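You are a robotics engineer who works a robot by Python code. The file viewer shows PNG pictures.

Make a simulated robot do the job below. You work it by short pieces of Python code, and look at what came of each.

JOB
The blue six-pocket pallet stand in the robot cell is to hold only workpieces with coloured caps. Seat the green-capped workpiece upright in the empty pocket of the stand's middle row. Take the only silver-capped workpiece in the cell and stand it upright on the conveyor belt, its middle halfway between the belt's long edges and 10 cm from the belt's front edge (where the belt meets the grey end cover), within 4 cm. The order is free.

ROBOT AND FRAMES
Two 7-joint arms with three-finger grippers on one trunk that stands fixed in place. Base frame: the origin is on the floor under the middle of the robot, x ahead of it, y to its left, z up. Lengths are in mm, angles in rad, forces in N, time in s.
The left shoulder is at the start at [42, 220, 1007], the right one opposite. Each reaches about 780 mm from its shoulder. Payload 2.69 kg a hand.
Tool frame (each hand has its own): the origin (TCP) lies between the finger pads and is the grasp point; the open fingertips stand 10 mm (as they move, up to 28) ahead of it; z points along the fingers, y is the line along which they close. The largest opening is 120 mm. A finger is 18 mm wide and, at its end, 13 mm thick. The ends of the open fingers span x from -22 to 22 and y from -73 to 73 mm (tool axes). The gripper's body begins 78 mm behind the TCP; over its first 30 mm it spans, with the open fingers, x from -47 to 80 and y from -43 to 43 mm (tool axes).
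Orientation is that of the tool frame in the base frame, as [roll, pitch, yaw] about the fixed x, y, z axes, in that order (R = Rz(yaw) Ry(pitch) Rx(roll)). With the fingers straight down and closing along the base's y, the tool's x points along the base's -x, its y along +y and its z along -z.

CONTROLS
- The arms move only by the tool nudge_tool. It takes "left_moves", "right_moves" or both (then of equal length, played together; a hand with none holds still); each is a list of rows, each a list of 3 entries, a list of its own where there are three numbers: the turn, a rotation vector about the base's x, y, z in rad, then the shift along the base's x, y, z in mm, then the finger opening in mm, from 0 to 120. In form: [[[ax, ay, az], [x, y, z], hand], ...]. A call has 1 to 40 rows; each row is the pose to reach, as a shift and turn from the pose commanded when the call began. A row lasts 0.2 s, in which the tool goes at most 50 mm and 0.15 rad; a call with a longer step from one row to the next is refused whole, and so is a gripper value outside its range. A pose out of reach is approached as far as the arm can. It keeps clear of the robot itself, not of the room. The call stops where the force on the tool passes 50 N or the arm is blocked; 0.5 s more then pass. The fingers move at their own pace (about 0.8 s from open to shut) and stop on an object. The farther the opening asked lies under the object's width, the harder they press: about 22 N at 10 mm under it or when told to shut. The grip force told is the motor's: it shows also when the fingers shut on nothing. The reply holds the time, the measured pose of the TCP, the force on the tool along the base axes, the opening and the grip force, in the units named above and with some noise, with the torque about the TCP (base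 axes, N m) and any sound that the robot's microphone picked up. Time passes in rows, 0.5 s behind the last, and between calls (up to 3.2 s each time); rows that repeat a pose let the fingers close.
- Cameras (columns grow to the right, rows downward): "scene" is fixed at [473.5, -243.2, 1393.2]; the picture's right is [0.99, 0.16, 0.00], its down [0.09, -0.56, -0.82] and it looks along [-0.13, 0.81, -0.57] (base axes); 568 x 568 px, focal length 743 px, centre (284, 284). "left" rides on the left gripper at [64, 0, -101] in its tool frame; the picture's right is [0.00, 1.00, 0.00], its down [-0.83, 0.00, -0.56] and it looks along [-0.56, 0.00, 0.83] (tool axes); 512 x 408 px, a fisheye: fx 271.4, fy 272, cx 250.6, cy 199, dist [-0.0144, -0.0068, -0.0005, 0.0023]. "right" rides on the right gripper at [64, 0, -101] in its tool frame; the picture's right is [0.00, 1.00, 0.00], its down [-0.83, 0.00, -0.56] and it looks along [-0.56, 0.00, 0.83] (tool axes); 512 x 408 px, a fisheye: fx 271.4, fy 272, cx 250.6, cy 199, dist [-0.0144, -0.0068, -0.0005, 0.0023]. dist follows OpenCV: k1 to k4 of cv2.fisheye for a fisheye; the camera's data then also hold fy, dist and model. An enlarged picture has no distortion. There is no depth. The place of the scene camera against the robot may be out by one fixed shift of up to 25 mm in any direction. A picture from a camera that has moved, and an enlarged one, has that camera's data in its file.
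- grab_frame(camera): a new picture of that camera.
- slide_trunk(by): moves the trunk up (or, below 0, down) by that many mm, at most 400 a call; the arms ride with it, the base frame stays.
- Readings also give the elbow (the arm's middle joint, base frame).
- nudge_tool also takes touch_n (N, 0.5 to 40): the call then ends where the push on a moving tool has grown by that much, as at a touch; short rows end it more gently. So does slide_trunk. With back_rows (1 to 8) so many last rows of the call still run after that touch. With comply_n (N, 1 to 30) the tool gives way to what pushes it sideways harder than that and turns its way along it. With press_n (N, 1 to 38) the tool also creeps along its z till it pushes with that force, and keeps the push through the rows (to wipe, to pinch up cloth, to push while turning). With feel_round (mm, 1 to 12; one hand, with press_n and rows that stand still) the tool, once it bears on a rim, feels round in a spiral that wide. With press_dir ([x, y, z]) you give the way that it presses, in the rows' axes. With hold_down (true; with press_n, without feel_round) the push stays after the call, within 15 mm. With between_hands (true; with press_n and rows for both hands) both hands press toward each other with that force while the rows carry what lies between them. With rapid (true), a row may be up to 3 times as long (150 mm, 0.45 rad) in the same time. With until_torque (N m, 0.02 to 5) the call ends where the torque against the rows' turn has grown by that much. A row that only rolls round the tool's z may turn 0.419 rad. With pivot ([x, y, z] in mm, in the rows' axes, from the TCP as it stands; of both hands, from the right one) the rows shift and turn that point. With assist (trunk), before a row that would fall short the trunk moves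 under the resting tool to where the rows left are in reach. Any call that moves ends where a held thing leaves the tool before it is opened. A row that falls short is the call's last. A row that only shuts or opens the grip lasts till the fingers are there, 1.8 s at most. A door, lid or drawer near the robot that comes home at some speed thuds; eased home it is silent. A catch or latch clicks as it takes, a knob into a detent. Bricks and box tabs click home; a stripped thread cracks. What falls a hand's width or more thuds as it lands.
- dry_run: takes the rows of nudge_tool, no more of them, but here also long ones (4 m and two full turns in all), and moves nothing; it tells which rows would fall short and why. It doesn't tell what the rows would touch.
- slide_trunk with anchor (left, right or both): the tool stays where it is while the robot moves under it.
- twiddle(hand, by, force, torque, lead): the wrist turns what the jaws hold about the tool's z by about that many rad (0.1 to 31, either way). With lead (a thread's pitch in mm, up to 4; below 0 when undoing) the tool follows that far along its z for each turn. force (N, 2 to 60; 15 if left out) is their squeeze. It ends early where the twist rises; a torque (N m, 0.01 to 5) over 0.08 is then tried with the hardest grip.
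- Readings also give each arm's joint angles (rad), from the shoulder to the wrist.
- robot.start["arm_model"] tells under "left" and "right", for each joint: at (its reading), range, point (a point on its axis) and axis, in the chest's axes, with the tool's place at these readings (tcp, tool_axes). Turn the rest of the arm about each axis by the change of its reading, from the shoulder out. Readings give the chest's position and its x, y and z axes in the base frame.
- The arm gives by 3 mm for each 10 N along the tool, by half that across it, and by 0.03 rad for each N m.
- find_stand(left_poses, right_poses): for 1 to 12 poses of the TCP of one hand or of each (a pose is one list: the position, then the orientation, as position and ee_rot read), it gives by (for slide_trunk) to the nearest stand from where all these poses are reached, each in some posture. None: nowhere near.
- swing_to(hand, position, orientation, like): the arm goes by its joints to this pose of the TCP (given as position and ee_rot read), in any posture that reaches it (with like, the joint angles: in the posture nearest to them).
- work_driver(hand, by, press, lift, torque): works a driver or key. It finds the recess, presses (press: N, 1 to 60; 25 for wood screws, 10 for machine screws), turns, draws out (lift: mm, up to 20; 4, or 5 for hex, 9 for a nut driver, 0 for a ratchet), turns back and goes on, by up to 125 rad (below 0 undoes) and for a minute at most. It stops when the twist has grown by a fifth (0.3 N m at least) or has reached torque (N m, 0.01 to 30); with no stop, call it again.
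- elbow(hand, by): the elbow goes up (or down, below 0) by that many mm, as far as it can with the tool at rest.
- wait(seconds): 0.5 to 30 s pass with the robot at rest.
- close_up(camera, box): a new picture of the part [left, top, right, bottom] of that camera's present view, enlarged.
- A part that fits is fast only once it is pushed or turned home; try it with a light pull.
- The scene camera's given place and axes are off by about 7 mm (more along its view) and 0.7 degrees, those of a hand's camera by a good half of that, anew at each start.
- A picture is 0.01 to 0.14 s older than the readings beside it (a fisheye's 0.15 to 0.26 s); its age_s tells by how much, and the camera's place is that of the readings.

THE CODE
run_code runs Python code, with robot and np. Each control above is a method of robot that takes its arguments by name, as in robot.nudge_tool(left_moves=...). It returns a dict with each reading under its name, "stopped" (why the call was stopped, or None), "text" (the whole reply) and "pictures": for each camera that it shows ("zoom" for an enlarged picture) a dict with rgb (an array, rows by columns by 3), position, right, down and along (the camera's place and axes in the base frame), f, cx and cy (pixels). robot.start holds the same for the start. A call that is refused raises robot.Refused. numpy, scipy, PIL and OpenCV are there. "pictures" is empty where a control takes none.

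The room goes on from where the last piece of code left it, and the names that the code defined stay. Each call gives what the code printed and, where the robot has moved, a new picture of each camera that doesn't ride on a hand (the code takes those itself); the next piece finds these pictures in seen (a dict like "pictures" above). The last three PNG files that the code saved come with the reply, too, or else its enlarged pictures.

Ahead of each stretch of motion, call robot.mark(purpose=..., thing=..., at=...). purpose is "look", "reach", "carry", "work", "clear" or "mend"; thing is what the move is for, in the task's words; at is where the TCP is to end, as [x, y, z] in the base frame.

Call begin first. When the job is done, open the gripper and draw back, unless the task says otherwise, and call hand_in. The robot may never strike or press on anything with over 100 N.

Request:
begin()

```text
The code runs in /workdir/runs/start0.
time_s: 0.0
left_position: [312.5, 429.4, 1100.6]
left_ee_rot: [3.141, 0.0, 3.142]
left_force: [-0.6, -0.5, -1.4]
left_wrist_torque: [0.02, 0.0, 0.0]
left_grip_width: 119.7
left_finger_force: 0.0
left_joint angles: [2.96, -0.192, -1.368, 1.408, 0.606, -1.752, -1.204]
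left_elbow: [204.4, 194.4, 1250.4]
right_position: [276.9, 49.9, 1069.6]
right_ee_rot: [-3.141, -0.001, -3.139]
right_force: [0.1, 0.2, -0.6]
right_wrist_torque: [0.01, 0.0, 0.01]
right_grip_width: 119.8
right_finger_force: 0.1
right_joint angles: [2.96, 0.049, 1.412, 1.459, -0.569, -1.621, 1.349]
right_elbow: [202.9, -206.9, 1252.2]
trunk travel left (down, up): [-375.0, 63.0]
chest position: [23.7, -0.5, 1014.8]
chest axes: [[0.9264, 0.0004, -0.3764], [-0.0004, 1.0, 0.0], [0.3764, 0.0002, 0.9264]]
at 0 s; pictures: scene
```

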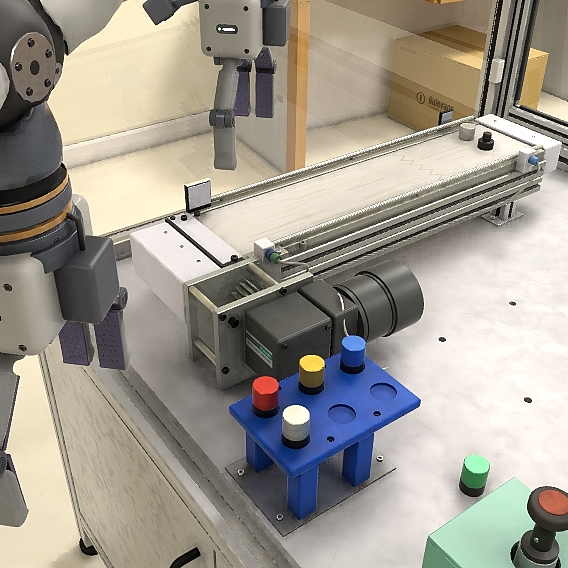

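```python
import numpy as np, cv2, json
from PIL import Image
s=robot.start
for k,v in s.items():
    if k not in('pictures','text'): print(k,v)
p=s['pictures']['scene']
print({k:v for k,v in p.items() if k!='rgb'})
L=robot.grab_frame(camera='left'); R=robot.grab_frame(camera='right')
for n,r in(('left',L),('right',R)):
    p=r['pictures'][n]
    print({k:v for k,v in p.items() if k!='rgb'})
    Image.fromarray(p['rgb']).resize((1024,816),Image.LANCZOS).save(n+'0.png')
z=robot.close_up(camera='scene',box=[210,320,430,540])
print({k:v for k,v in z['pictures']['zoom'].items() if k!='rgb'}, z['pictures']['zoom']['rgb'].shape)
Image.fromarray(z['pictures']['zoom']['rgb']).save('z0.png')
```

```text
stopped None
time_s 0.0
left_position [312.5, 429.4, 1100.6]
left_ee_rot [3.141, 0.0, 3.142]
left_force [-0.6, -0.5, -1.4]
left_wrist_torque [0.02, 0.0, 0.0]
left_grip_width 119.7
left_finger_force 0.0
left_joint angles [2.96, -0.192, -1.368, 1.408, 0.606, -1.752, -1.204]
left_elbow [204.4, 194.4, 1250.4]
right_position [276.9, 49.9, 1069.6]
right_ee_rot [-3.141, -0.001, -3.139]
right_force [0.1, 0.2, -0.6]
right_wrist_torque [0.01, 0.0, 0.01]
right_grip_width 119.8
right_finger_force 0.1
right_joint angles [2.96, 0.049, 1.412, 1.459, -0.569, -1.621, 1.349]
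right_elbow [202.9, -206.9, 1252.2]
trunk travel left (down, up) [-375.0, 63.0]
chest position [23.7, -0.5, 1014.8]
chest axes [[0.9264, 0.0004, -0.3764], [-0.0004, 1.0, 0.0], [0.3764, 0.0002, 0.9264]]
arm_model {'left': {'at': [2.96008, -0.19111, -1.36747, 1.40935, 0.60476, -1.75179, -1.20515], 'range': [[-1.15192, 2.96706], [-0.40143, 2.56563], [-2.56563, 2.56563], [0.03491, 2.51327], [-2.86234, 2.86234], [-2.00713, 2.00713], [-3.00197, 3.00197]], 'point': [[20.0, 154.2, 0.0], [20.0, 220.2, 0.0], [35.5, 203.6, 84.4], [78.2, 192.1, 285.3], [104.3, 261.5, 337.5], [151.4, 429.3, 392.3], [172.1, 429.4, 341.3]], 'axis': [[0.0, -1.0, 0.0], [-0.9836, 0.0, 0.1806], [-0.1773, 0.19, -0.9656], [-0.9564, 0.1982, 0.2146], [-0.2577, -0.9185, -0.2998], [0.865, -0.3575, 0.352], [-0.3771, -0.0005, 0.9262]], 'slides': [False, False, False, False, False, False, False], 'tcp': [234.5, 429.5, 188.1], 'tool_axes': [[-0.9262, 0.0, -0.3771], [-0.0002, 1.0, 0.0005], [0.3771, 0.0005, -0.9262]]}, 'right': {'at': [2.96008, 0.04957, 1.41232, 1.4591, -0.5688, -1.62124, 1.34984], 'range': [[-1.15192, 2.96706], [-0.40143, 2.56563], [-2.56563, 2.56563], [0.03491, 2.51327], [-2.86234, 2.86234], [-2.00713, 2.00713], [-3.00197, 3.00197]], 'point': [[20.0, -154.2, 0.0], [20.0, -220.2, 0.0], [35.8, -224.5, 85.8], [77.2, -206.7, 286.6], [97.5, -127.4, 325.3], [131.0, 50.8, 348.8], [151.7, 50.7, 297.9]], 'axis': [[0.0, -1.0, 0.0], [0.9836, 0.0, -0.1806], [0.1804, -0.0495, 0.9824], [-0.9698, 0.1577, 0.186], [0.1832, 0.9746, 0.1289], [0.9038, -0.2185, 0.3679], [0.3769, -0.0001, -0.9262]], 'slides': [False, False, False, False, False, False, False], 'tcp': [214.0, 50.7, 144.7], 'tool_axes': [[-0.9262, -0.0007, -0.3769], [-0.0006, 1.0, -0.0004], [0.3769, -0.0001, -0.9262]]}}
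{'position': array([ 473.5, -243.2, 1393.2]), 'right': array([0.9871, 0.1601, 0.    ]), 'down': array([ 0.0912, -0.5622, -0.822 ]), 'along': array([-0.1316,  0.8114, -0.5695]), 'f': 743.3, 'cx': 284.0, 'cy': 284.0, 'age_s': 0.071}
{'position': array([ 248.7,  429.1, 1202.9]), 'right': array([5.1e-03, 1.0e+00, 1.0e-04]), 'down': array([ 0.8308, -0.0043,  0.5566]), 'along': array([ 0.5566, -0.0028, -0.8308]), 'f': 271.4, 'cx': 250.6, 'cy': 199.0, 'fy': 272.0, 'dist': array([-0.0144, -0.0068, -0.0005,  0.0023]), 'model': 'fisheye', 'age_s': 0.188}
{'position': array([ 211.8,   50.7, 1168. ]), 'right': array([-0.0063,  1.    ,  0.0016]), 'down': array([0.8307, 0.0043, 0.5567]), 'along': array([ 0.5567,  0.0048, -0.8307]), 'f': 271.4, 'cx': 250.6, 'cy': 199.0, 'fy': 272.0, 'dist': array([-0.0144, -0.0068, -0.0005,  0.0023]), 'model': 'fisheye', 'age_s': 0.178}
{'position': array([ 473.5, -243.2, 1393.2]), 'right': array([0.9871, 0.1601, 0.    ]), 'down': array([ 0.0912, -0.5622, -0.822 ]), 'along': array([-0.1316,  0.8114, -0.5695]), 'f': 1919.1, 'cx': 191.1, 'cy': -92.9, 'age_s': 0.071} (568, 568, 3)
at 0 s; pictures: left0.png, right0.png, z0.png
```

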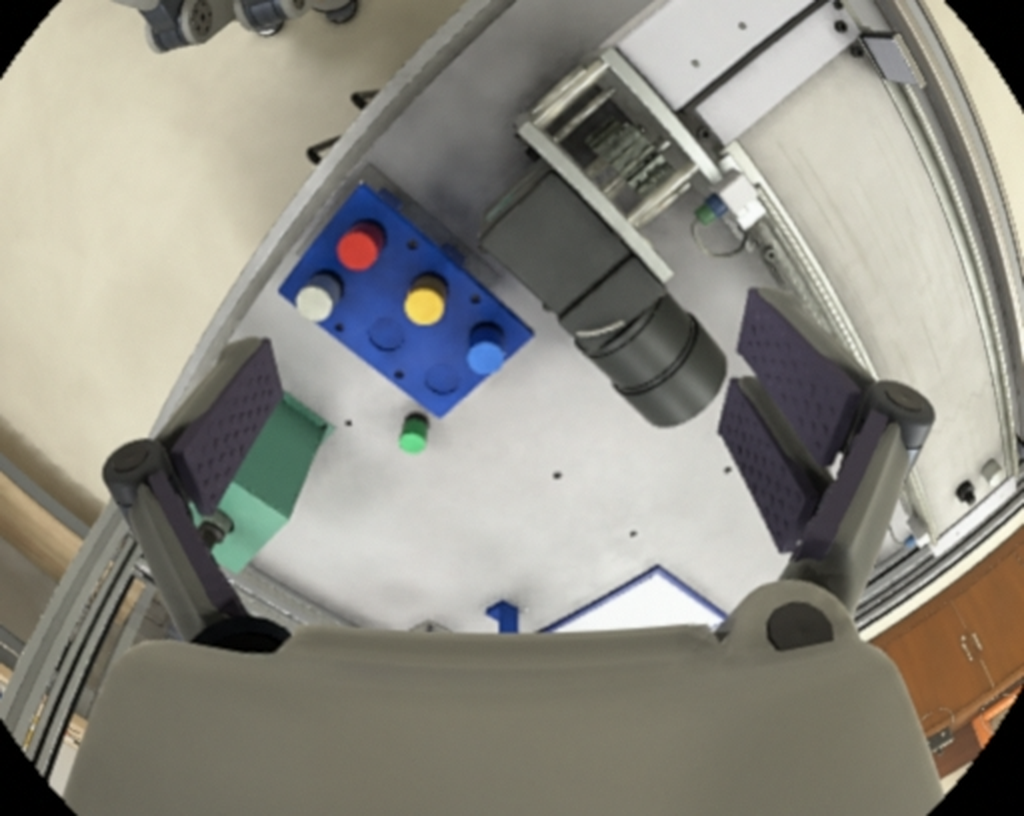

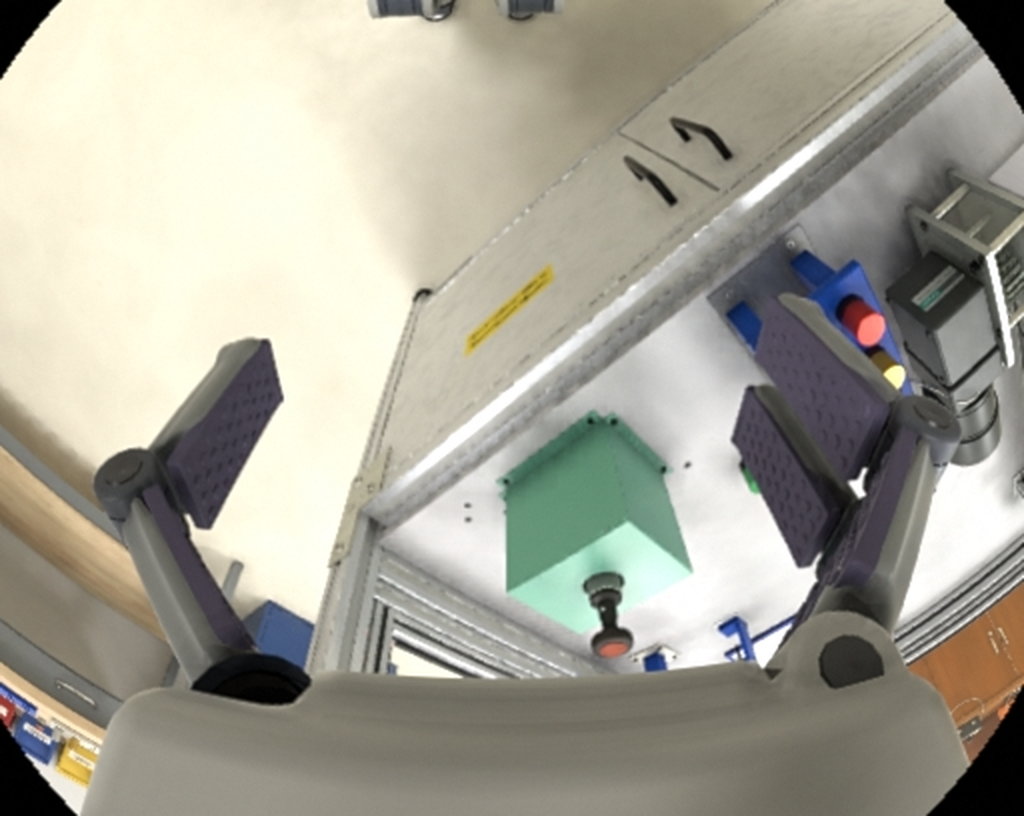

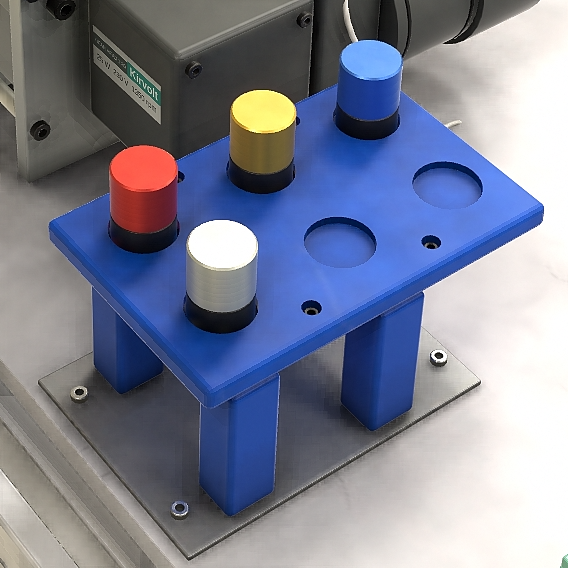

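```python
Z={}
def zoom(cam,box,name):
    z=robot.close_up(camera=cam,box=box)['pictures']['zoom']
    Z[name]=z
    Image.fromarray(z['rgb']).save(name+'.png')
    return z
zoom('scene',[440,90,560,210],'far')
zoom('scene',[120,160,320,360],'front')
zoom('scene',[420,425,540,545],'green')
P0={'scene':s['pictures']['scene'],'left':L['pictures']['left'],'right':R['pictures']['right']}
Z['stand']=z['pictures']['zoom']
```

```text
at 0 s; pictures: far.png, front.png, green.png
```

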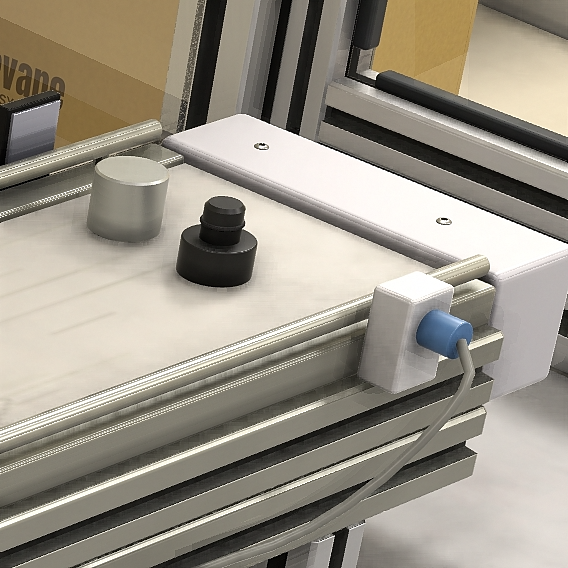

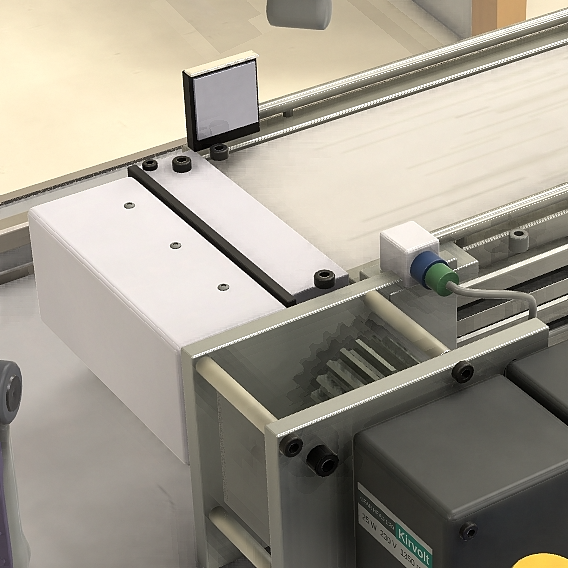

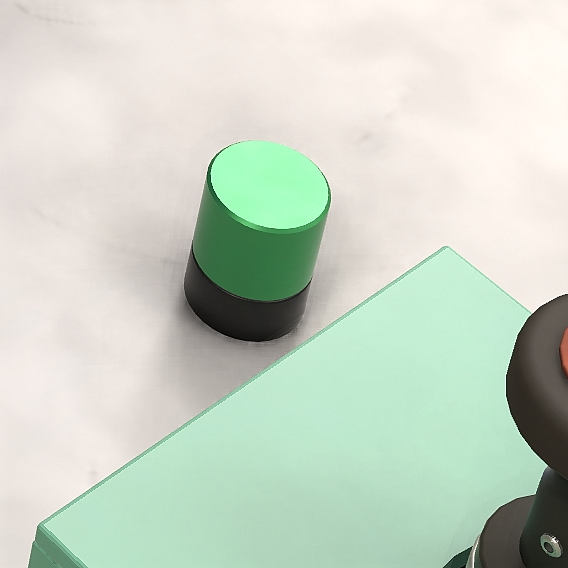

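```python
for nm,box in (('Lstand',[130,80,280,230]),('Lfront',[290,0,490,200]),('Lgreen',[150,180,240,270])):
    z=zoom('left',box,nm)
    print(nm,{k:v for k,v in z.items() if k!='rgb'},z['rgb'].shape)
for nm in('far','front','green'):
    print(nm,{k:v for k,v in Z[nm].items() if k!='rgb'})
```

```text
Lstand {'position': array([ 248.7,  429.1, 1202.9]), 'right': array([5.1e-03, 1.0e+00, 1.0e-04]), 'down': array([ 0.8308, -0.0043,  0.5566]), 'along': array([ 0.5566, -0.0028, -0.8308]), 'f': 807.4, 'cx': 417.4, 'cy': 411.7, 'age_s': 0.188} (512, 512, 3)
Lfront {'position': array([ 248.7,  429.1, 1202.9]), 'right': array([5.1e-03, 1.0e+00, 1.0e-04]), 'down': array([ 0.8308, -0.0043,  0.5566]), 'along': array([ 0.5566, -0.0028, -0.8308]), 'f': 238.1, 'cx': 1.1, 'cy': 510.5, 'age_s': 0.188} (512, 512, 3)
Lgreen {'position': array([ 248.7,  429.1, 1202.9]), 'right': array([5.1e-03, 1.0e+00, 1.0e-04]), 'down': array([ 0.8308, -0.0043,  0.5566]), 'along': array([ 0.5566, -0.0028, -0.8308]), 'f': 1419.6, 'cx': 567.1, 'cy': 108.1, 'age_s': 0.188} (512, 512, 3)
far {'position': array([ 473.5, -243.2, 1393.2]), 'right': array([0.9871, 0.1601, 0.    ]), 'down': array([ 0.0912, -0.5622, -0.822 ]), 'along': array([-0.1316,  0.8114, -0.5695]), 'f': 3518.3, 'cx': -738.4, 'cy': 918.3, 'age_s': 0.071}
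front {'position': array([ 473.5, -243.2, 1393.2]), 'right': array([0.9871, 0.1601, 0.    ]), 'down': array([ 0.0912, -0.5622, -0.822 ]), 'along': array([-0.1316,  0.8114, -0.5695]), 'f': 2111.0, 'cx': 465.8, 'cy': 352.2, 'age_s': 0.071}
green {'position': array([ 473.5, -243.2, 1393.2]), 'right': array([0.9871, 0.1601, 0.    ]), 'down': array([ 0.0912, -0.5622, -0.822 ]), 'along': array([-0.1316,  0.8114, -0.5695]), 'f': 3518.3, 'cx': -643.7, 'cy': -667.4, 'age_s': 0.071}
at 0 s; pictures: Lstand.png, Lfront.png, Lgreen.png
```

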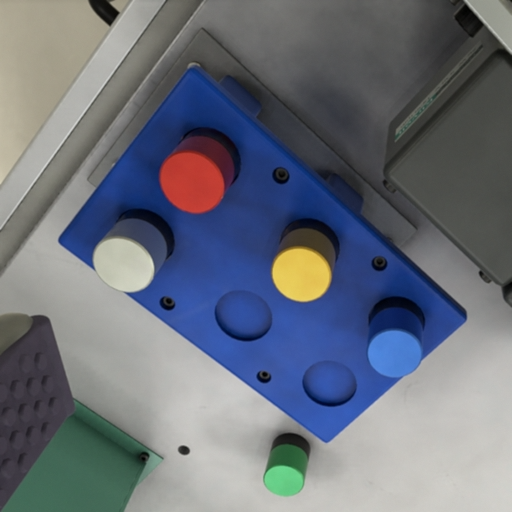

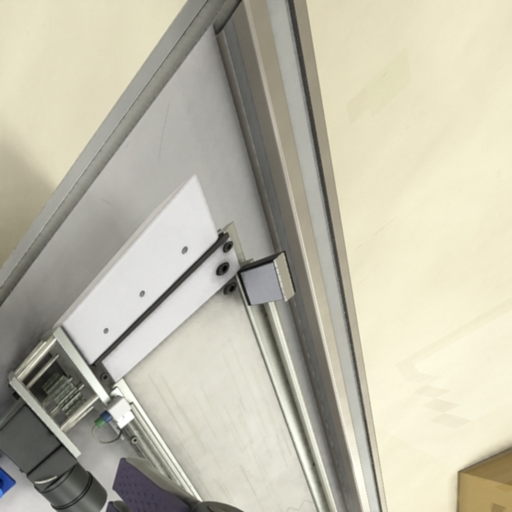

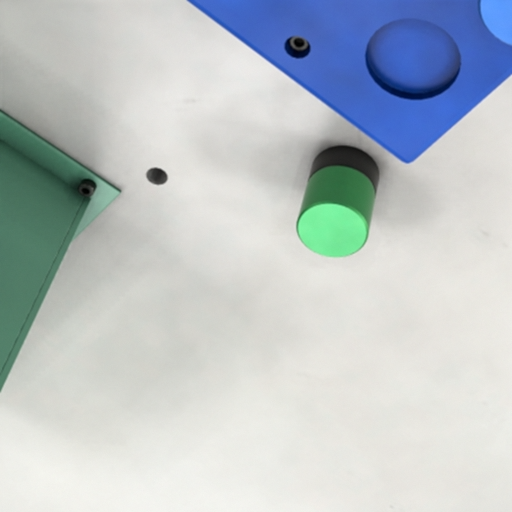

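```python
def ray(p,u,v):
    if p.get('model')=='fisheye':
        K=np.array([[p['f'],0,p['cx']],[0,p['fy'],p['cy']],[0,0,1]])
        x,y=cv2.fisheye.undistortPoints(np.array([[[u,v]]],float),K,np.array(p['dist'],float))[0,0]
    else:
        x=(u-p['cx'])/p['f']; y=(v-p['cy'])/p['f']
    d=np.array(p['along'])+x*np.array(p['right'])+y*np.array(p['down'])
    return np.array(p['position'],float),d/np.linalg.norm(d)
def proj(p,X):
    d=np.array(X,float)-p['position']
    c=np.array([d@p['right'],d@p['down'],d@p['along']])
    if p.get('model')=='fisheye':
        r=np.hypot(c[0],c[1]); th=np.arctan2(r,c[2]); k=p['dist']
        td=th*(1+k[0]*th**2+k[1]*th**4+k[2]*th**6+k[3]*th**8)
        return np.array([p['cx']+p['f']*td*c[0]/r,p['cy']+p['fy']*td*c[1]/r])
    return np.array([p['cx']+p['f']*c[0]/c[2],p['cy']+p['f']*c[1]/c[2]])
def tri(*rs):
    A=np.zeros((3,3));b=np.zeros(3)
    for o,d in rs:
        M=np.eye(3)-np.outer(d,d);A+=M;b+=M@o
    X=np.linalg.solve(A,b)
    return X,[round(float(np.linalg.norm(np.cross(X-o,d))),1) for o,d in rs]
def onz(r,z):
    o,d=r;return o+d*(z-o[2])/d[2]
np.set_printoptions(precision=1,suppress=True)
pts={'silver':(('stand',222,245),('Lstand',124,264)),
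'red':(('stand',143,168),('Lstand',192,182)),
'yellow':(('stand',263,111),('Lstand',302,274)),
'blue':(('stand',371,60),('Lstand',395,353)),
'pmid':(('stand',340,242),('Lstand',244,315)),
'pfar':(('stand',447.5,185),('Lstand',329.5,383)),
'scr1':(('stand',311.5,308),('Lstand',167.5,303)),
'scr2':(('stand',431,242),('Lstand',264,376)),
'cornerNear':(('stand',208,394),('Lstand',59,241)),
'cornerL':(('stand',50,224),('Lstand',194,66)),
'cornerR':(('stand',543,206),('Lstand',328,441)),
'green':(('green',269.5,185),('Lgreen',332.5,230)),
'cov1':(('front',129.5,205),('Lfront',184.5,250)),
'cov2':(('front',175.5,245),('Lfront',142.5,293.5)),
'cov3':(('front',223.5,287),('Lfront',106,331)),
'covscrL':(('front',182,161),('Lfront',223,269.5)),
'covscrR':(('front',324,276),('Lfront',104,377)),
}
T={}
for k,v in pts.items():
    X,e=tri(*[ray(Z[n],a,b) for n,a,b in v]);T[k]=X
    print(k,X,e)
```

```text
silver [398.4 293.6 856.8] [0.3, 0.3]
red [360.2 331.2 857.7] [0.2, 0.2]
yellow [403.9 375.  857. ] [0.4, 0.4]
blue [446.3 417.2 856.4] [0.3, 0.3]
pmid [442.  337.2 822.8] [0.2, 0.2]
pfar [484.5 379.3 822.5] [0.3, 0.3]
scr1 [434.6 298.4 823. ] [0.0, 0.0]
scr2 [479.5 343.5 822.6] [0.2, 0.2]
cornerNear [400.6 249.6 821.3] [0.5, 0.5]
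cornerL [320.  330.  821.2] [0.1, 0.1]
cornerR [525.6 375.5 820.1] [0.1, 0.1]
green [592.6 336.3 772.4] [0.7, 0.7]
cov1 [166.9 611.9 862.3] [0.6, 0.6]
cov2 [198.8 581.3 861.1] [0.6, 0.6]
cov3 [230.6 550.  860.5] [0.4, 0.4]
covscrL [181.1 656.8 863.2] [0.6, 0.6]
covscrR [276.8 556.3 867.1] [0.8, 0.8]
at 0 s; pictures: none, as the robot has not moved
```

```python
zoom('scene',[100,0,400,300],'wall')
zoom('right',[230,90,490,350],'Rstand')
zoom('scene',[408,408,568,568],'box')
```

```text
at 0 s; pictures: wall.png, Rstand.png, box.png
```

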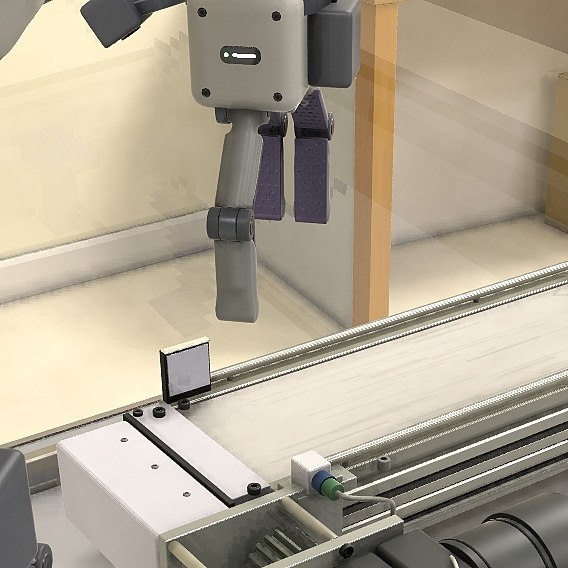

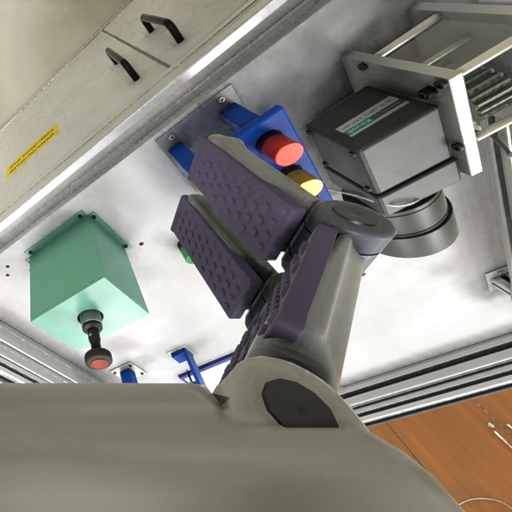

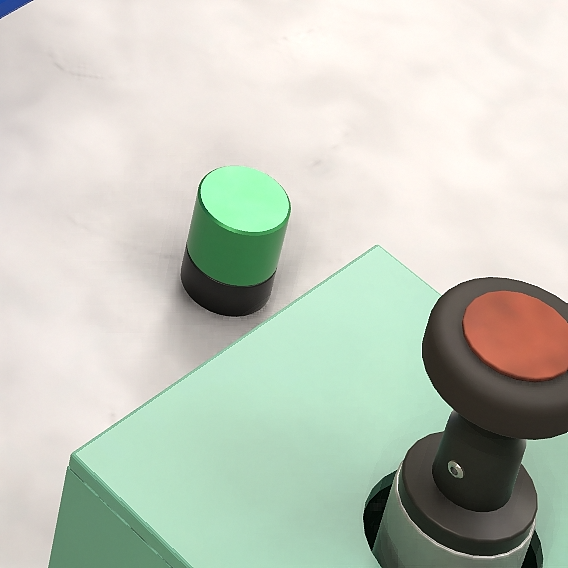

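```python
zoom('left',[330,20,480,170],'Lbelt')
zoom('left',[70,170,200,300],'Lbox')
zoom('right',[380,100,490,210],'Rstand2')
```

```text
at 0 s; pictures: Lbelt.png, Lbox.png, Rstand2.png
```

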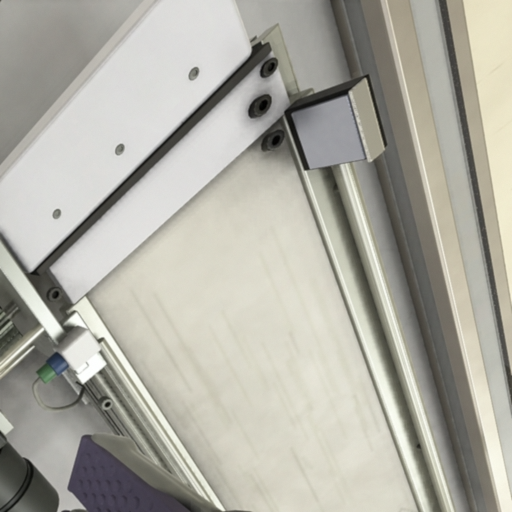

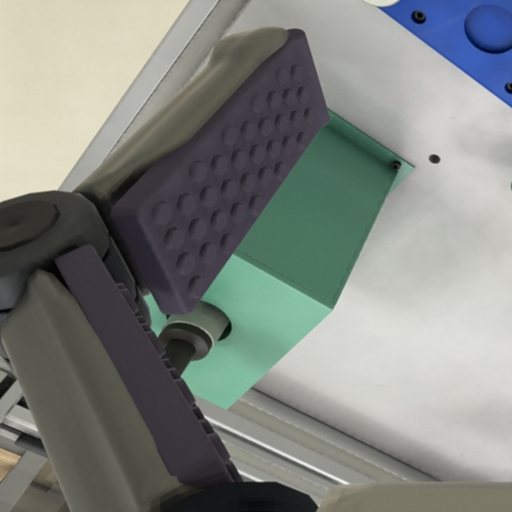

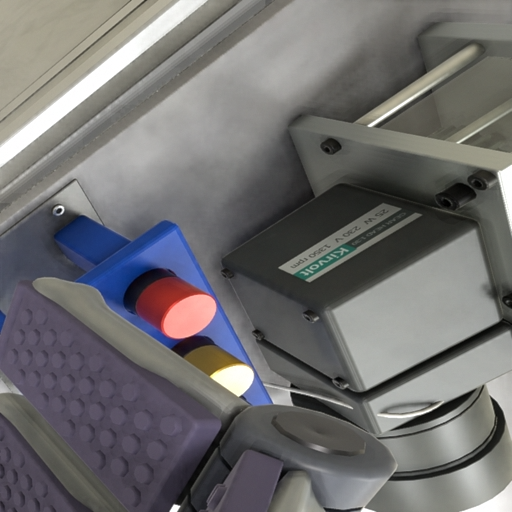

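```python
from scipy.optimize import least_squares
from scipy.spatial.transform import Rotation as Rot
obs={k:list(v) for k,v in pts.items()}
obs['red'].append(('Rstand2',188.5,316))
obs['cornerL'].append(('Rstand2',176,224))
obs['boxA']=[('box',378,245),('Lbox',332,308),('Rstand',149,313)]
obs['boxB']=[('box',73,454),('Rstand',104,277)]
obs['hole']=[('Lgreen',156.5,176),('Rstand',141.5,243.5)]
obs['joy']=[('box',522,335),('Rstand',99,363)]
obs['basescr']=[('stand',79,393),('Rstand2',59,210.5)]
obs['mscr1']=[('front',291,446),('Rstand2',481,180)]
obs['cov1'].append(('Lbelt',194,73.5));obs['cov2'].append(('Lbelt',120,149.5));obs['cov3'].append(('Lbelt',57,213.5))
obs['covscr3']=[('front',219,149),('Lbelt',275,139)]
obs['reflTopA']=[('front',183,71),('Lbelt',367,76)]
obs['reflTopB']=[('front',252,52),('Lbelt',385,148)]
def camof(n): return 'L' if n.startswith('L') else 'R' if n.startswith('R') else 'S'
def adj(p,c):
    q=dict(p);Rm=Rot.from_rotvec(c[3:]).as_matrix()
    q['position']=p['position']+c[:3]
    for k in('right','down','along'): q[k]=Rm@p[k]
    return q
keys=list(obs)
X0=np.array([tri(*[ray(Z[n],a,b) for n,a,b in obs[k]])[0] for k in keys])
sig={'S':np.r_[[13]*3,[0.008]*3],'L':np.r_[[2.5]*3,[0.0045]*3],'R':np.r_[[2.5]*3,[0.0045]*3]}
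def res(x):
    C={c:x[6*i:6*i+6] for i,c in enumerate('SLR')}
    X=x[18:].reshape(-1,3);r=[C[c]/sig[c] for c in 'SLR']
    for k,Xk in zip(keys,X):
        for n,a,b in obs[k]:
            r.append((proj(adj(Z[n],C[camof(n)]),Xk)-[a,b])/1.2)
    return np.concatenate(r)
sol=least_squares(res,np.r_[np.zeros(18),X0.ravel()],loss='soft_l1',x_scale='jac')
C={c:sol.x[6*i:6*i+6] for i,c in enumerate('SLR')}
for c in C: print(c,C[c][:3],np.degrees(C[c][3:]).round(2).tolist())
B={k:X for k,X in zip(keys,sol.x[18:].reshape(-1,3))}
for k,x0 in zip(keys,X0): print(k,B[k],x0,[ (proj(adj(Z[n],C[camof(n)]),B[k])-[a,b]) for n,a,b in obs[k]])
```

```text
S [-6.3  0.5 -7.6] [0.41, -0.32, 0.09]
L [-1.1  0.3  1. ] [-0.05, 0.24, -0.18]
R [ 1.4 -0.3 -0.7] [-0.13, -0.09, 0.06]
silver [395.1 293.1 857.4] [398.4 293.6 856.8] [array([-0.1,  0. ]), array([0. , 0.1])]
red [357.1 330.7 858. ] [358.7 332.2 857.4] [array([-0., -0.]), array([ 0. , -0.2]), array([-0.1,  0.3])]
yellow [400.5 374.5 857.8] [403.9 375.  857. ] [array([ 0.1, -0. ]), array([-0. , -0.1])]
blue [442.5 416.5 857.8] [446.3 417.2 856.4] [array([ 0.2, -0.1]), array([-0.1, -0.2])]
pmid [438.4 336.8 824.1] [442.  337.2 822.8] [array([-0.2,  0.1]), array([0.1, 0.2])]
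pfar [480.4 378.7 824.3] [484.5 379.3 822.5] [array([-0.2,  0.1]), array([0.1, 0.3])]
scr1 [431.  298.  824.2] [434.6 298.4 823. ] [array([ 0.1, -0. ]), array([-0. , -0.1])]
scr2 [475.5 343.1 824.2] [479.5 343.5 822.6] [array([-0.1,  0. ]), array([0. , 0.1])]
cornerNear [397.2 249.4 822.1] [400.6 249.6 821.3] [array([ 0.6, -0.2]), array([-0.3, -0.8])]
cornerL [317.1 329.7 821.6] [318.6 331.  821.2] [array([-0.5, -0.3]), array([0.2, 0.5]), array([-0.4, -0.3])]
cornerR [521.2 374.9 822.2] [525.6 375.5 820.1] [array([-0.1,  0.1]), array([0.1, 0.2])]
green [587.3 335.9 774.9] [592.6 336.3 772.4] [array([ 0.5, -0.3]), array([-0.4, -1.2])]
cov1 [163.6 613.9 860.3] [166.7 612.1 862.2] [array([ 0.1, -0. ]), array([0.2, 0. ]), array([-0.1, -0.1])]
cov2 [195.9 581.9 860.1] [198.7 581.  861.2] [array([ 0.2, -0. ]), array([-0.2,  0.1]), array([ 0. , -0.3])]
cov3 [227.5 550.5 859.6] [230.3 550.  860.4] [array([ 0.1, -0. ]), array([ 0. , -0.4]), array([-0. ,  0.2])]
covscrL [178.  657.8 862.1] [181.1 656.8 863.2] [array([ 0.3, -0. ]), array([-0.2, -0.4])]
covscrR [273.9 556.1 867.2] [276.8 556.3 867.1] [array([ 0., -0.]), array([-0., -0.])]
boxA [599.1 229.5 876.7] [603.5 230.6 874.5] [array([-0.3,  0.3]), array([0.3, 1.7]), array([ 0.3, -0.3])]
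boxB [524.4 153.3 878.5] [529.3 156.3 872.8] [array([-0.,  0.]), array([0.2, 0.2])]
hole [590.  258.5 736.3] [591.7 260.1 736.1] [array([-0.,  0.]), array([ 0. , -0.2])]
joy [608.4 145.4 946.4] [615.1 147.9 942.1] [array([-0. ,  0.1]), array([0.3, 0.2])]
basescr [332.1 308.8 743.8] [332.9 315.7 734.9] [array([-0.,  0.]), array([0., 0.])]
mscr1 [284.6 442.5 855.1] [285.  453.7 847.7] [array([-0. ,  0.1]), array([0., 0.])]
covscr3 [192.3 674.9 861.1] [195.3 673.8 861.8] [array([-0.4,  0.1]), array([0.2, 0.4])]
reflTopA [175.2 680.  901.4] [178.4 678.2 902.9] [array([ 0.3, -0. ]), array([-0.1, -0.3])]
reflTopB [202.9 709.2 900. ] [205.8 708.6 900.3] [array([-0.7,  0.2]), array([0.3, 0.7])]
at 0 s; pictures: none, as the robot has not moved
```

```python
def A(n): return adj(Z[n],C[camof(n)])
u=np.array([1,1,0])/2**.5; w=np.array([-1,1,0])/2**.5
def uw(X): return np.array([X@u,X@w,X[2]])
for k in B: print(k,uw(B[k]))
for z in(850,855,860):
    print('z',z)
    print(' L front',[uw(onz(ray(A('Lbelt'),*q),z)) for q in((88,293),(180,210),(262,135))])
    print(' S front',[uw(onz(ray(A('front'),*q),z)) for q in((205,158),(345,268))])
    print(' L left',[uw(onz(ray(A('Lbelt'),*q),z)) for q in((297,168),(415,508))])
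    print(' S left',[uw(onz(ray(A('front'),*q),z)) for q in((260,140),(566,46))])
    print(' L right',[uw(onz(ray(A('Lbelt'),*q),z)) for q in((90,298),(222,503))])
    print(' S right',[uw(onz(ray(A('front'),*q),z)) for q in((445,226),(566,186))])
zoom('scene',[170,150,330,310],'front2')
zoom('scene',[260,385,340,465],'silv')
zoom('left',[340,40,440,140],'Lbelt2')
```

```text
silver [486.7 -72.1 857.4]
red [486.3 -18.6 858. ]
yellow [548.  -18.4 857.8]
blue [607.4 -18.4 857.8]
pmid [548.2 -71.8 824.1]
pfar [607.5 -71.9 824.3]
scr1 [515.5 -94.  824.2]
scr2 [578.8 -93.7 824.2]
cornerNear [ 457.2 -104.5  822.1]
cornerL [457.4   8.9 821.6]
cornerR [ 633.6 -103.4  822.2]
green [ 652.8 -177.8  774.9]
cov1 [549.7 318.4 860.3]
cov2 [550.  273.  860.1]
cov3 [550.1 228.3 859.6]
covscrL [591.  339.3 862.1]
covscrR [586.9 199.5 867.2]
boxA [ 585.9 -261.3  876.7]
boxB [ 479.2 -262.4  878.5]
hole [ 599.9 -234.4  736.3]
joy [ 533.  -327.4  946.4]
basescr [453.2 -16.5 743.8]
mscr1 [514.1 111.7 855.1]
covscr3 [613.2 341.2 861.1]
reflTopA [604.7 357.  901.4]
reflTopB [645. 358. 900.]
z 850
 L front [array([610. , 221.7, 850. ]), array([610. , 290.8, 850. ]), array([609.5, 343. , 850. ])]
 S front [array([612.3, 354.9, 850. ]), array([613.2, 223.1, 850. ])]
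 L left [array([642.6, 353.4, 850. ]), array([1010.1,  353.7,  850. ])]
 S left [array([645.7, 355.2, 850. ]), array([846.4, 350.8, 850. ])]
 L right [array([614. , 221.1, 850. ]), array([867.7, 221.6, 850. ])]
 S right [array([674.7, 227.5, 850. ]), array([747.8, 224.4, 850. ])]
z 855
 L front [array([608.1, 220.4, 855. ]), array([608.1, 288.5, 855. ]), array([607.6, 340. , 855. ])]
 S front [array([608.1, 346.9, 855. ]), array([609. , 216.3, 855. ])]
 L left [array([640.3, 350.2, 855. ]), array([1002.5,  350.6,  855. ])]
 S left [array([641.1, 347.2, 855. ]), array([840. , 342.9, 855. ])]
 L right [array([612.1, 219.8, 855. ]), array([862.2, 220.3, 855. ])]
 S right [array([669.9, 220.7, 855. ]), array([742.3, 217.6, 855. ])]
z 860
 L front [array([606.3, 219.1, 860. ]), array([606.3, 286.2, 860. ]), array([605.8, 337. , 860. ])]
 S front [array([603.9, 338.9, 860. ]), array([604.7, 209.6, 860. ])]
 L left [array([638. , 347.1, 860. ]), array([995. , 347.4, 860. ])]
 S left [array([636.6, 339.2, 860. ]), array([833.5, 334.9, 860. ])]
 L right [array([610.2, 218.5, 860. ]), array([856.7, 219. , 860. ])]
 S right [array([665.1, 213.9, 860. ]), array([736.8, 210.8, 860. ])]
at 0 s; pictures: front2.png, silv.png, Lbelt2.png
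```

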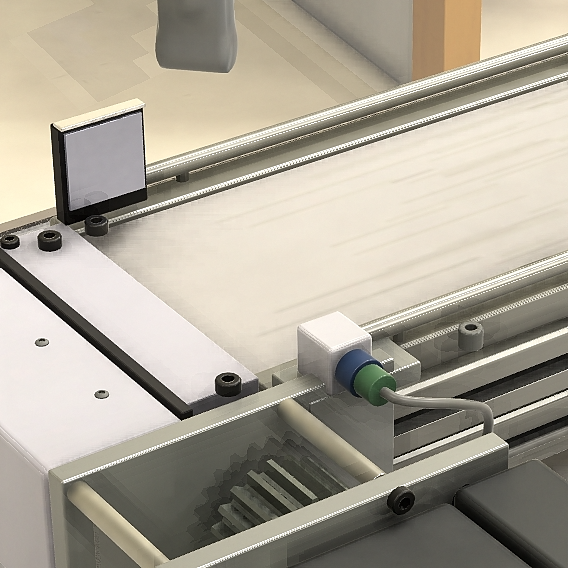

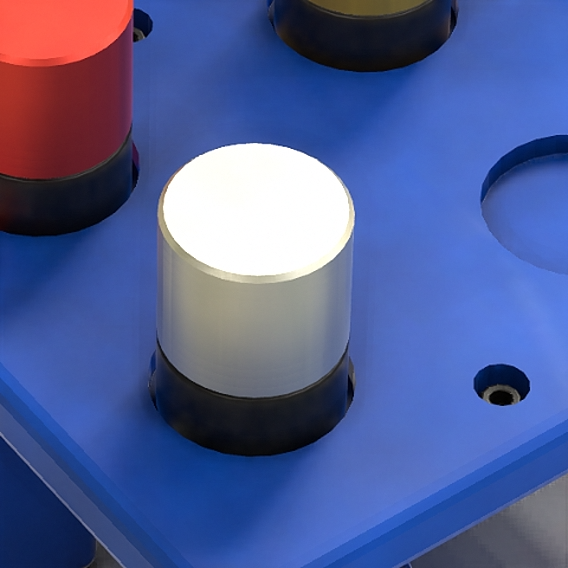

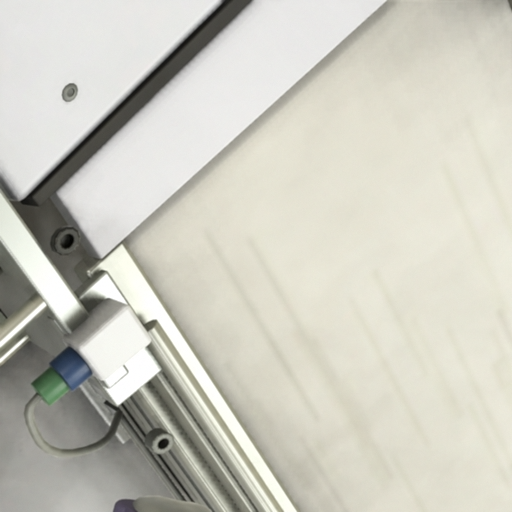

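```python
def xy(a,b,z): return a*u+b*w+np.array([0,0,z])
for z in(740,780):
    print(z,[uw(onz(ray(A('Lbelt'),*q),z)) for q in((335,5),(348,5),(380,5),(410,5),(440,5),(462,5))])
    print(z,[uw(onz(ray(A('Lfront'),*q),z)) for q in((214,27),(245,3),(5,305),(5,270))])
ori=[np.pi,0,3*np.pi/4]
poses=[[395,293,845]+ori,[298.4,702.9,880]+ori,[298.4,702.9,920]+ori,[587,336,762]+ori,[587,336,880]+ori,[438,337,845]+ori]
print(robot.find_stand(left_poses=poses)['text'])
for p_ in poses: print(robot.find_stand(left_poses=[p_])['text'])
cur=np.array(s['left_position'])
rows=[[[0,0,-np.pi/4],(np.array(p_[:3])-cur).tolist(),60] for p_ in [[395,293,930],[395,293,845],[395,293,930],[298.4,702.9,930],[298.4,702.9,877],[298.4,702.9,930],[587,336,900],[587,336,762],[587,336,880],[438,337,880],[438,337,845]]]
r=robot.dry_run(left_moves=rows);print(r['text']);print({k:v for k,v in r.items() if k!='text'})
```

```text
740 [array([613.2, 471.7, 740. ]), array([619.9, 478.3, 740. ]), array([636.6, 494.7, 740. ]), array([652.2, 510.1, 740. ]), array([667.9, 525.4, 740. ]), array([679.3, 536.7, 740. ])]
740 [array([440.2, 469.3, 740. ]), array([449.1, 494.7, 740. ]), array([441.3, 174.2, 740. ]), array([414.9, 200.6, 740. ])]
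780 [array([601.6, 442.1, 780. ]), array([607.8, 448.2, 780. ]), array([623. , 463.1, 780. ]), array([637.3, 477.2, 780. ]), array([651.6, 491.2, 780. ]), array([662. , 501.5, 780. ])]
780 [array([443.5, 439.9, 780. ]), array([451.7, 463.1, 780. ]), array([444.6, 170.3, 780. ]), array([420.4, 194.4, 780. ])]
by: None
by: 0.0
by: None
by: None
by: None
by: None
by: 0.0
left hand would fall short: row 1, 2, 3, 4, 7 (row 1: the arm would meet the robot's body; short by 173.0 mm and 0.576 rad; another posture of the arm reaches the last pose; with assist the robot looks for a place from which the rows are in reach)
{'stopped': None, 'left hand would fall short': "row 1, 2, 3, 4, 7 (row 1: the arm would meet the robot's body; short by 173.0 mm and 0.576 rad; another posture of the arm reaches the last pose; with assist the robot looks for a place from which the rows are in reach)", 'pictures': {}}
at 0 s; pictures: scene
```

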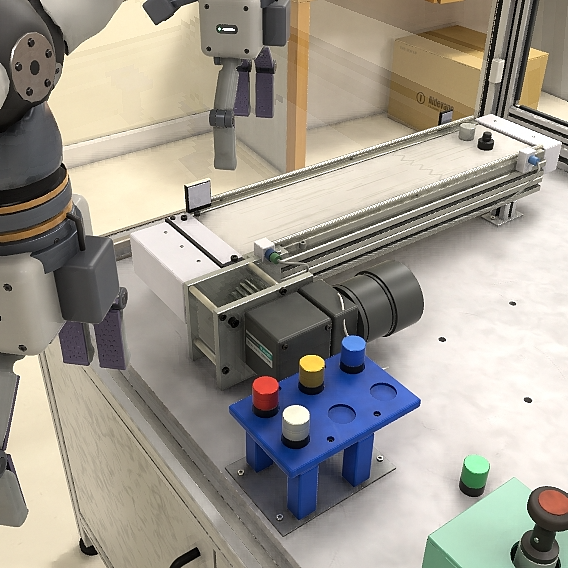

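```python
AM=s['arm_model']
def fk(hand,q,cp=None,ca=None):
    m=AM[hand]
    cp=np.array(s['chest position'] if cp is None else cp); ca=np.array(s['chest axes'] if ca is None else ca).T
    Rm=np.eye(3);t=np.zeros(3);P=[]
    for i in range(7):
        a=np.array(m['axis'][i]);a/=np.linalg.norm(a);p=np.array(m['point'][i])
        P.append(Rm@p+t)
        Ri=Rot.from_rotvec(a*(q[i]-m['at'][i])).as_matrix()
        t=Rm@(p-Ri@p)+t;Rm=Rm@Ri
    tcp=Rm@np.array(m['tcp'])+t
    return ca@tcp+cp, ca@Rm@np.array(m['tool_axes']).T, np.array([ca@p+cp for p in P])
print(fk('left',s['left_joint angles']))
def ik(hand,pos,Rm,q0,cp=None,ca=None,wq=0.01):
    rg=np.array(AM[hand]['range'])
    def f(q):
        p,Rr,_=fk(hand,q,cp,ca)
        return np.r_[(p-pos),200*Rot.from_matrix(Rr@Rm.T).as_rotvec(),wq*(q-q0)]
    so=least_squares(f,np.clip(q0,rg[:,0]+1e-3,rg[:,1]-1e-3),bounds=(rg[:,0],rg[:,1]),max_nfev=60)
    return so.x,np.linalg.norm(so.fun[:6])
def Rd(yaw): return Rot.from_euler('xyz',[np.pi,0,np.pi+yaw]).as_matrix()
rng=np.random.default_rng(0)
rg=np.array(AM['left']['range'])
np.set_printoptions(precision=2,suppress=True,linewidth=160)
for pos in([395,293,845],[298,703,877],[587,336,762]):
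    print(pos)
    out=[]
    for i in range(14):
        q,e=ik('left',np.array(pos),Rd(-np.pi/4),rng.uniform(rg[:,0],rg[:,1]))
        if e<8: print(q,round(e,1),fk('left',q)[2][3].round(0))
```

```text
(array([ 312. ,  429. , 1101.3]), array([[-1., -0.,  0.],
       [-0.,  1.,  0.],
       [-0.,  0., -1.]]), array([[  42.2,  153.7, 1007.3],
       [  42.1,  219.7, 1007.3],
       [  88.3,  203.1, 1079.6],
       [ 203.4,  191.4, 1249.6],
       [ 247.3,  260.7, 1288.3],
       [ 311.6,  428.4, 1321.7],
       [ 311.7,  428.6, 1266.7]]))
[395, 293, 845]
[ 2.86 -0.36 -0.59  1.93 -2.34  0.93  1.48] 0.0 [ 233.  132. 1211.]
[ 2.75  0.98  0.75  1.93 -1.22 -1.33 -0.05] 0.0 [ 182.  450. 1121.]
[ 2.96 -0.18 -0.41  1.93 -2.62  0.8   1.71] 0.0 [ 220.  178. 1236.]
[ 2.82 -0.4  -0.64  1.93 -2.28  0.97  1.44] 0.0 [ 237.  122. 1202.]
[ 2.87 -0.34 -0.57  1.93 -2.37  0.91  1.51] 0.0 [ 232.  137. 1214.]
[ 2.97  0.76  0.39  1.93 -1.   -1.08 -0.18] 0.0 [ 180.  413. 1178.]
[2.93 0.82 0.47 1.93 2.08 1.14 3.  ] 0.0 [ 180.  424. 1165.]
[2.93 0.82 0.46 1.93 2.08 1.14 3.  ] 0.0 [ 180.  423. 1165.]
[2.93 0.82 0.47 1.93 2.08 1.14 3.  ] 0.0 [ 180.  424. 1165.]
[2.94 0.8  0.44 1.93 2.11 1.12 2.99] 0.0 [ 180.  419. 1170.]
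[298, 703, 877]
[2.8  1.23 0.44 0.55 1.97 1.63 1.54] 0.0 [ 134.  490. 1072.]
[-0.56  2.29  2.12  0.55  0.48 -1.48 -2.  ] 0.0 [ 192.  454. 1097.]
[-0.2   2.19  2.57  0.74  2.86  1.34  1.37] 8.0 [ 149.  465. 1125.]
[-0.91  1.82 -1.46  0.55 -1.87 -1.83 -1.59] 0.0 [ 136.  495. 1037.]
[ 2.07  0.83 -2.    0.55 -1.32  1.82  0.99] 0.0 [ 218.  452. 1039.]
[ 2.01  0.85 -2.12  0.55 -1.15  1.86  1.01] 0.0 [ 215.  454. 1032.]
[-0.56  2.29  2.13  0.55  0.47 -1.48 -2.  ] 0.0 [ 192.  454. 1097.]
[ 2.32  1.32  1.53  0.55 -1.79 -1.81 -1.58] 0.0 [ 134.  495. 1041.]
[-0.86  2.1   1.19  0.03  1.66 -1.75 -1.89] 4.5 [ 156.  485. 1057.]
[ 1.93  1.29  2.31  0.55 -2.2  -1.91 -1.63] 0.0 [ 144.  493. 1023.]
[ 2.36  0.8  -1.44  0.55 -2.08  1.6   1.02] 0.0 [ 212.  448. 1077.]
[-0.63  2.32  1.98  0.55  0.68 -1.51 -2.05] 0.0 [ 200.  451. 1092.]
[-1.15  2.28  0.97  0.55 -1.08  1.88  1.02] 0.0 [ 214.  455. 1029.]
[ 2.3   0.79 -1.56  0.55 -1.91  1.64  1.  ] 0.0 [ 215.  447. 1069.]
[587, 336, 762]
[ 1.83  0.42  1.95  0.47 -1.92 -1.61 -0.76] 0.0 [317. 315. 981.]
[ 1.84  0.43  1.9   0.47 -1.87 -1.6  -0.76] 0.0 [317. 316. 983.]
[ 2.13  0.14 -0.34  0.47 -2.82  1.29  2.07] 0.0 [ 329.  269. 1030.]
[ 1.89  0.44  1.68  0.47 -1.67 -1.55 -0.75] 0.0 [317. 317. 991.]
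[2.1  0.35 0.65 0.47 2.43 1.34 2.31] 0.0 [ 322.  304. 1023.]
[1.91 0.44 1.56 0.47 1.58 1.52 2.39] 0.0 [318. 317. 995.]
[2.14 0.27 0.25 0.47 2.83 1.29 2.22] 0.0 [ 325.  291. 1030.]
[ 2.14  0.17 -0.18  0.47  0.15 -1.28 -1.03] 0.0 [ 328.  275. 1032.]
[1.75 0.37 2.35 0.47 0.85 1.69 2.33] 0.0 [319. 308. 969.]
[2.04 0.4  0.99 0.47 2.1  1.4  2.36] 0.0 [ 320.  312. 1014.]
[ 1.91 -0.02 -1.58  0.47 -1.54  1.53  1.9 ] 0.0 [333. 243. 994.]
at 0 s; pictures: none, as the robot has not moved
```

```python
def fs(p,o=ori): return robot.find_stand(left_poses=[list(map(float,p))+list(o)])['by']
for p_ in([580,336,762],[570,336,762],[560,336,762],[540,336,762],[587,336,700],[587,336,600],[290,690,877],[285,680,877],[275,670,877],[298,703,800]):
    print(p_,fs(p_))
def dr(ps,yaws):
    rows=[[[0,0,float(y)],(np.array(p_)-cur).tolist(),60] for p_,y in zip(ps,yaws)]
    return robot.dry_run(left_moves=rows)['text']
Y=-np.pi/4
print(1,dr([[395,293,930]],[0]))
print(2,dr([[380,430,950],[395,293,900],[395,293,845]],[Y/2,Y,Y]))
print(3,dr([[450,430,930],[395,293,900],[395,293,845]],[Y/2,Y,Y]))
print(4,dr([[560,360,900],[587,336,820],[587,336,762],[587,336,880],[438,337,880],[438,337,845]],[Y]*6))
print(5,dr([[312,429,1000]],[0]))
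print(6,dr([[312,429,1000]],[Y]))
print(7,dr([[312,429,930],[395,293,900]],[Y,Y]))
```

```text
[580, 336, 762] -100.0
[570, 336, 762] -100.0
[560, 336, 762] -100.0
[540, 336, 762] -100.0
[587, 336, 700] -200.0
[587, 336, 600] -300.0
[290, 690, 877] None
[285, 680, 877] 0.0
[275, 670, 877] 0.0
[298, 703, 800] None
1 left hand would fall short: row 1 (row 1: the arm would meet the robot's body; short by 169.0 mm and 0.0 rad; another posture of the arm reaches the last pose; with assist the robot looks for a place from which the rows are in reach)
2 left hand would fall short: row 2 (row 2: the arm would meet the other arm; short by 96.0 mm and 0.262 rad; another posture of the arm reaches the last pose; with assist the robot looks for a place from which the rows are in reach)
3 left hand would fall short: row 2 (row 2: the arm would meet the other arm; short by 85.0 mm and 0.209 rad; another posture of the arm reaches the last pose; with assist the robot looks for a place from which the rows are in reach)
4 left hand would fall short: row 5 (row 5: the arm would meet the other arm; short by 97.0 mm and 0.0 rad; another posture of the arm reaches the last pose; with assist the robot looks for a place from which the rows are in reach)
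5 every row is in reach
6 every row is in reach
7 left hand would fall short: row 2 (row 2: the arm would meet the other arm; short by 59.0 mm and 0.0 rad; another posture of the arm reaches the last pose; with assist the robot looks for a place from which the rows are in reach)
at 0 s; pictures: scene
```

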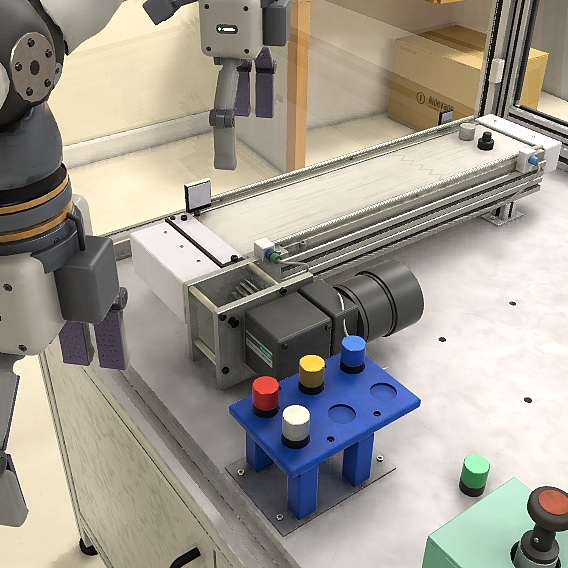

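```python
q0=np.array(s['left_joint angles'])
for z in(935,):
  for seed in([2.96,0.6,0.2,1.8,-0.8,-1.1,-0.3],[2.8,0.9,0.6,1.8,-1.1,-1.4,-0.2],[2.6,1.1,0.9,1.8,-1.3,-1.6,-0.1]):
    q,e=ik('left',np.array([395,293,z]),Rd(Y),np.array(seed),wq=1)
    print(z,q,round(e,2),fk('left',q)[2][3])
    for t in np.linspace(0,1,7):
        p,Rr,P=fk('left',q0+(q-q0)*t)
        print('   ',p.round(0),'z-axis',Rr[:,2],'elbow',P[3].round(0),uw(p).round(0))
for nm,ob in (('sensorTop',(('front2',334,326),('Lbelt2',110,335))),('railscr',(('front2',471,329),('Lbelt2',160,441)))):
    X,e=tri(*[ray(A(n),a,b) for n,a,b in ob]);print(nm,X,uw(X),e)
```

```text
935 [ 2.97  0.89  0.73  1.82 -1.01 -1.49 -0.14] 0.01 [ 164.82  434.62 1163.27]
    [ 312.  429. 1101.] z-axis [ 0.  0. -1.] elbow [ 203.  191. 1250.] [ 524.   83. 1101.]
    [ 294.  421. 1012.] z-axis [-0.29 -0.2  -0.93] elbow [ 211.  241. 1245.] [ 505.   90. 1012.]
    [278. 399. 950.] z-axis [-0.53 -0.26 -0.81] elbow [ 213.  286. 1235.] [479.  85. 950.]
    [277. 373. 910.] z-axis [-0.64 -0.18 -0.74] elbow [ 209.  328. 1221.] [460.  68. 910.]
    [297. 347. 888.] z-axis [-0.6  -0.05 -0.8 ] elbow [ 200.  366. 1205.] [456.  35. 888.]
    [340. 318. 892.] z-axis [-0.38  0.02 -0.92] elbow [ 185.  402. 1186.] [466. -15. 892.]
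    [395. 293. 935.] z-axis [-0. -0. -1.] elbow [ 165.  435. 1163.] [486. -72. 935.]
935 [ 2.97  0.89  0.73  1.82 -1.01 -1.49 -0.14] 0.0 [ 164.82  434.63 1163.26]
    [ 312.  429. 1101.] z-axis [ 0.  0. -1.] elbow [ 203.  191. 1250.] [ 524.   83. 1101.]
    [ 294.  421. 1012.] z-axis [-0.29 -0.2  -0.93] elbow [ 211.  241. 1245.] [ 505.   90. 1012.]
    [278. 399. 950.] z-axis [-0.53 -0.26 -0.81] elbow [ 213.  286. 1235.] [479.  85. 950.]
    [277. 373. 910.] z-axis [-0.64 -0.18 -0.74] elbow [ 209.  328. 1221.] [460.  68. 910.]
    [297. 347. 888.] z-axis [-0.6  -0.05 -0.8 ] elbow [ 200.  366. 1205.] [456.  35. 888.]
    [340. 318. 892.] z-axis [-0.38  0.02 -0.92] elbow [ 185.  402. 1186.] [466. -15. 892.]
    [395. 293. 935.] z-axis [-0. -0. -1.] elbow [ 165.  435. 1163.] [486. -72. 935.]
935 [ 2.75  1.    1.05  1.82 -1.14 -1.64 -0.06] 0.0 [ 177.81  450.98 1124.24]
    [ 312.  429. 1101.] z-axis [ 0.  0. -1.] elbow [ 203.  191. 1250.] [ 524.   83. 1101.]
    [294. 410. 997.] z-axis [-0.37 -0.24 -0.9 ] elbow [ 221.  245. 1238.] [498.  82. 997.]
    [274. 378. 931.] z-axis [-0.64 -0.28 -0.71] elbow [ 230.  294. 1219.] [461.  74. 931.]
    [270. 349. 893.] z-axis [-0.76 -0.16 -0.63] elbow [ 230.  338. 1198.] [437.  56. 893.]
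    [290. 322. 874.] z-axis [-0.7  -0.01 -0.71] elbow [ 222.  379. 1174.] [433.  23. 874.]
    [337. 300. 882.] z-axis [-0.44  0.05 -0.9 ] elbow [ 205.  416. 1150.] [450. -26. 882.]
    [395. 293. 935.] z-axis [-0. -0. -1.] elbow [ 178.  451. 1124.] [486. -72. 935.]
sensorTop [307.64 578.13 879.97] [626.34 191.26 879.97] [2.2, 2.2]
railscr [354.74 621.46 858.5 ] [690.28 188.6  858.5 ] [0.4, 0.4]
at 0 s; pictures: none, as the robot has not moved
```

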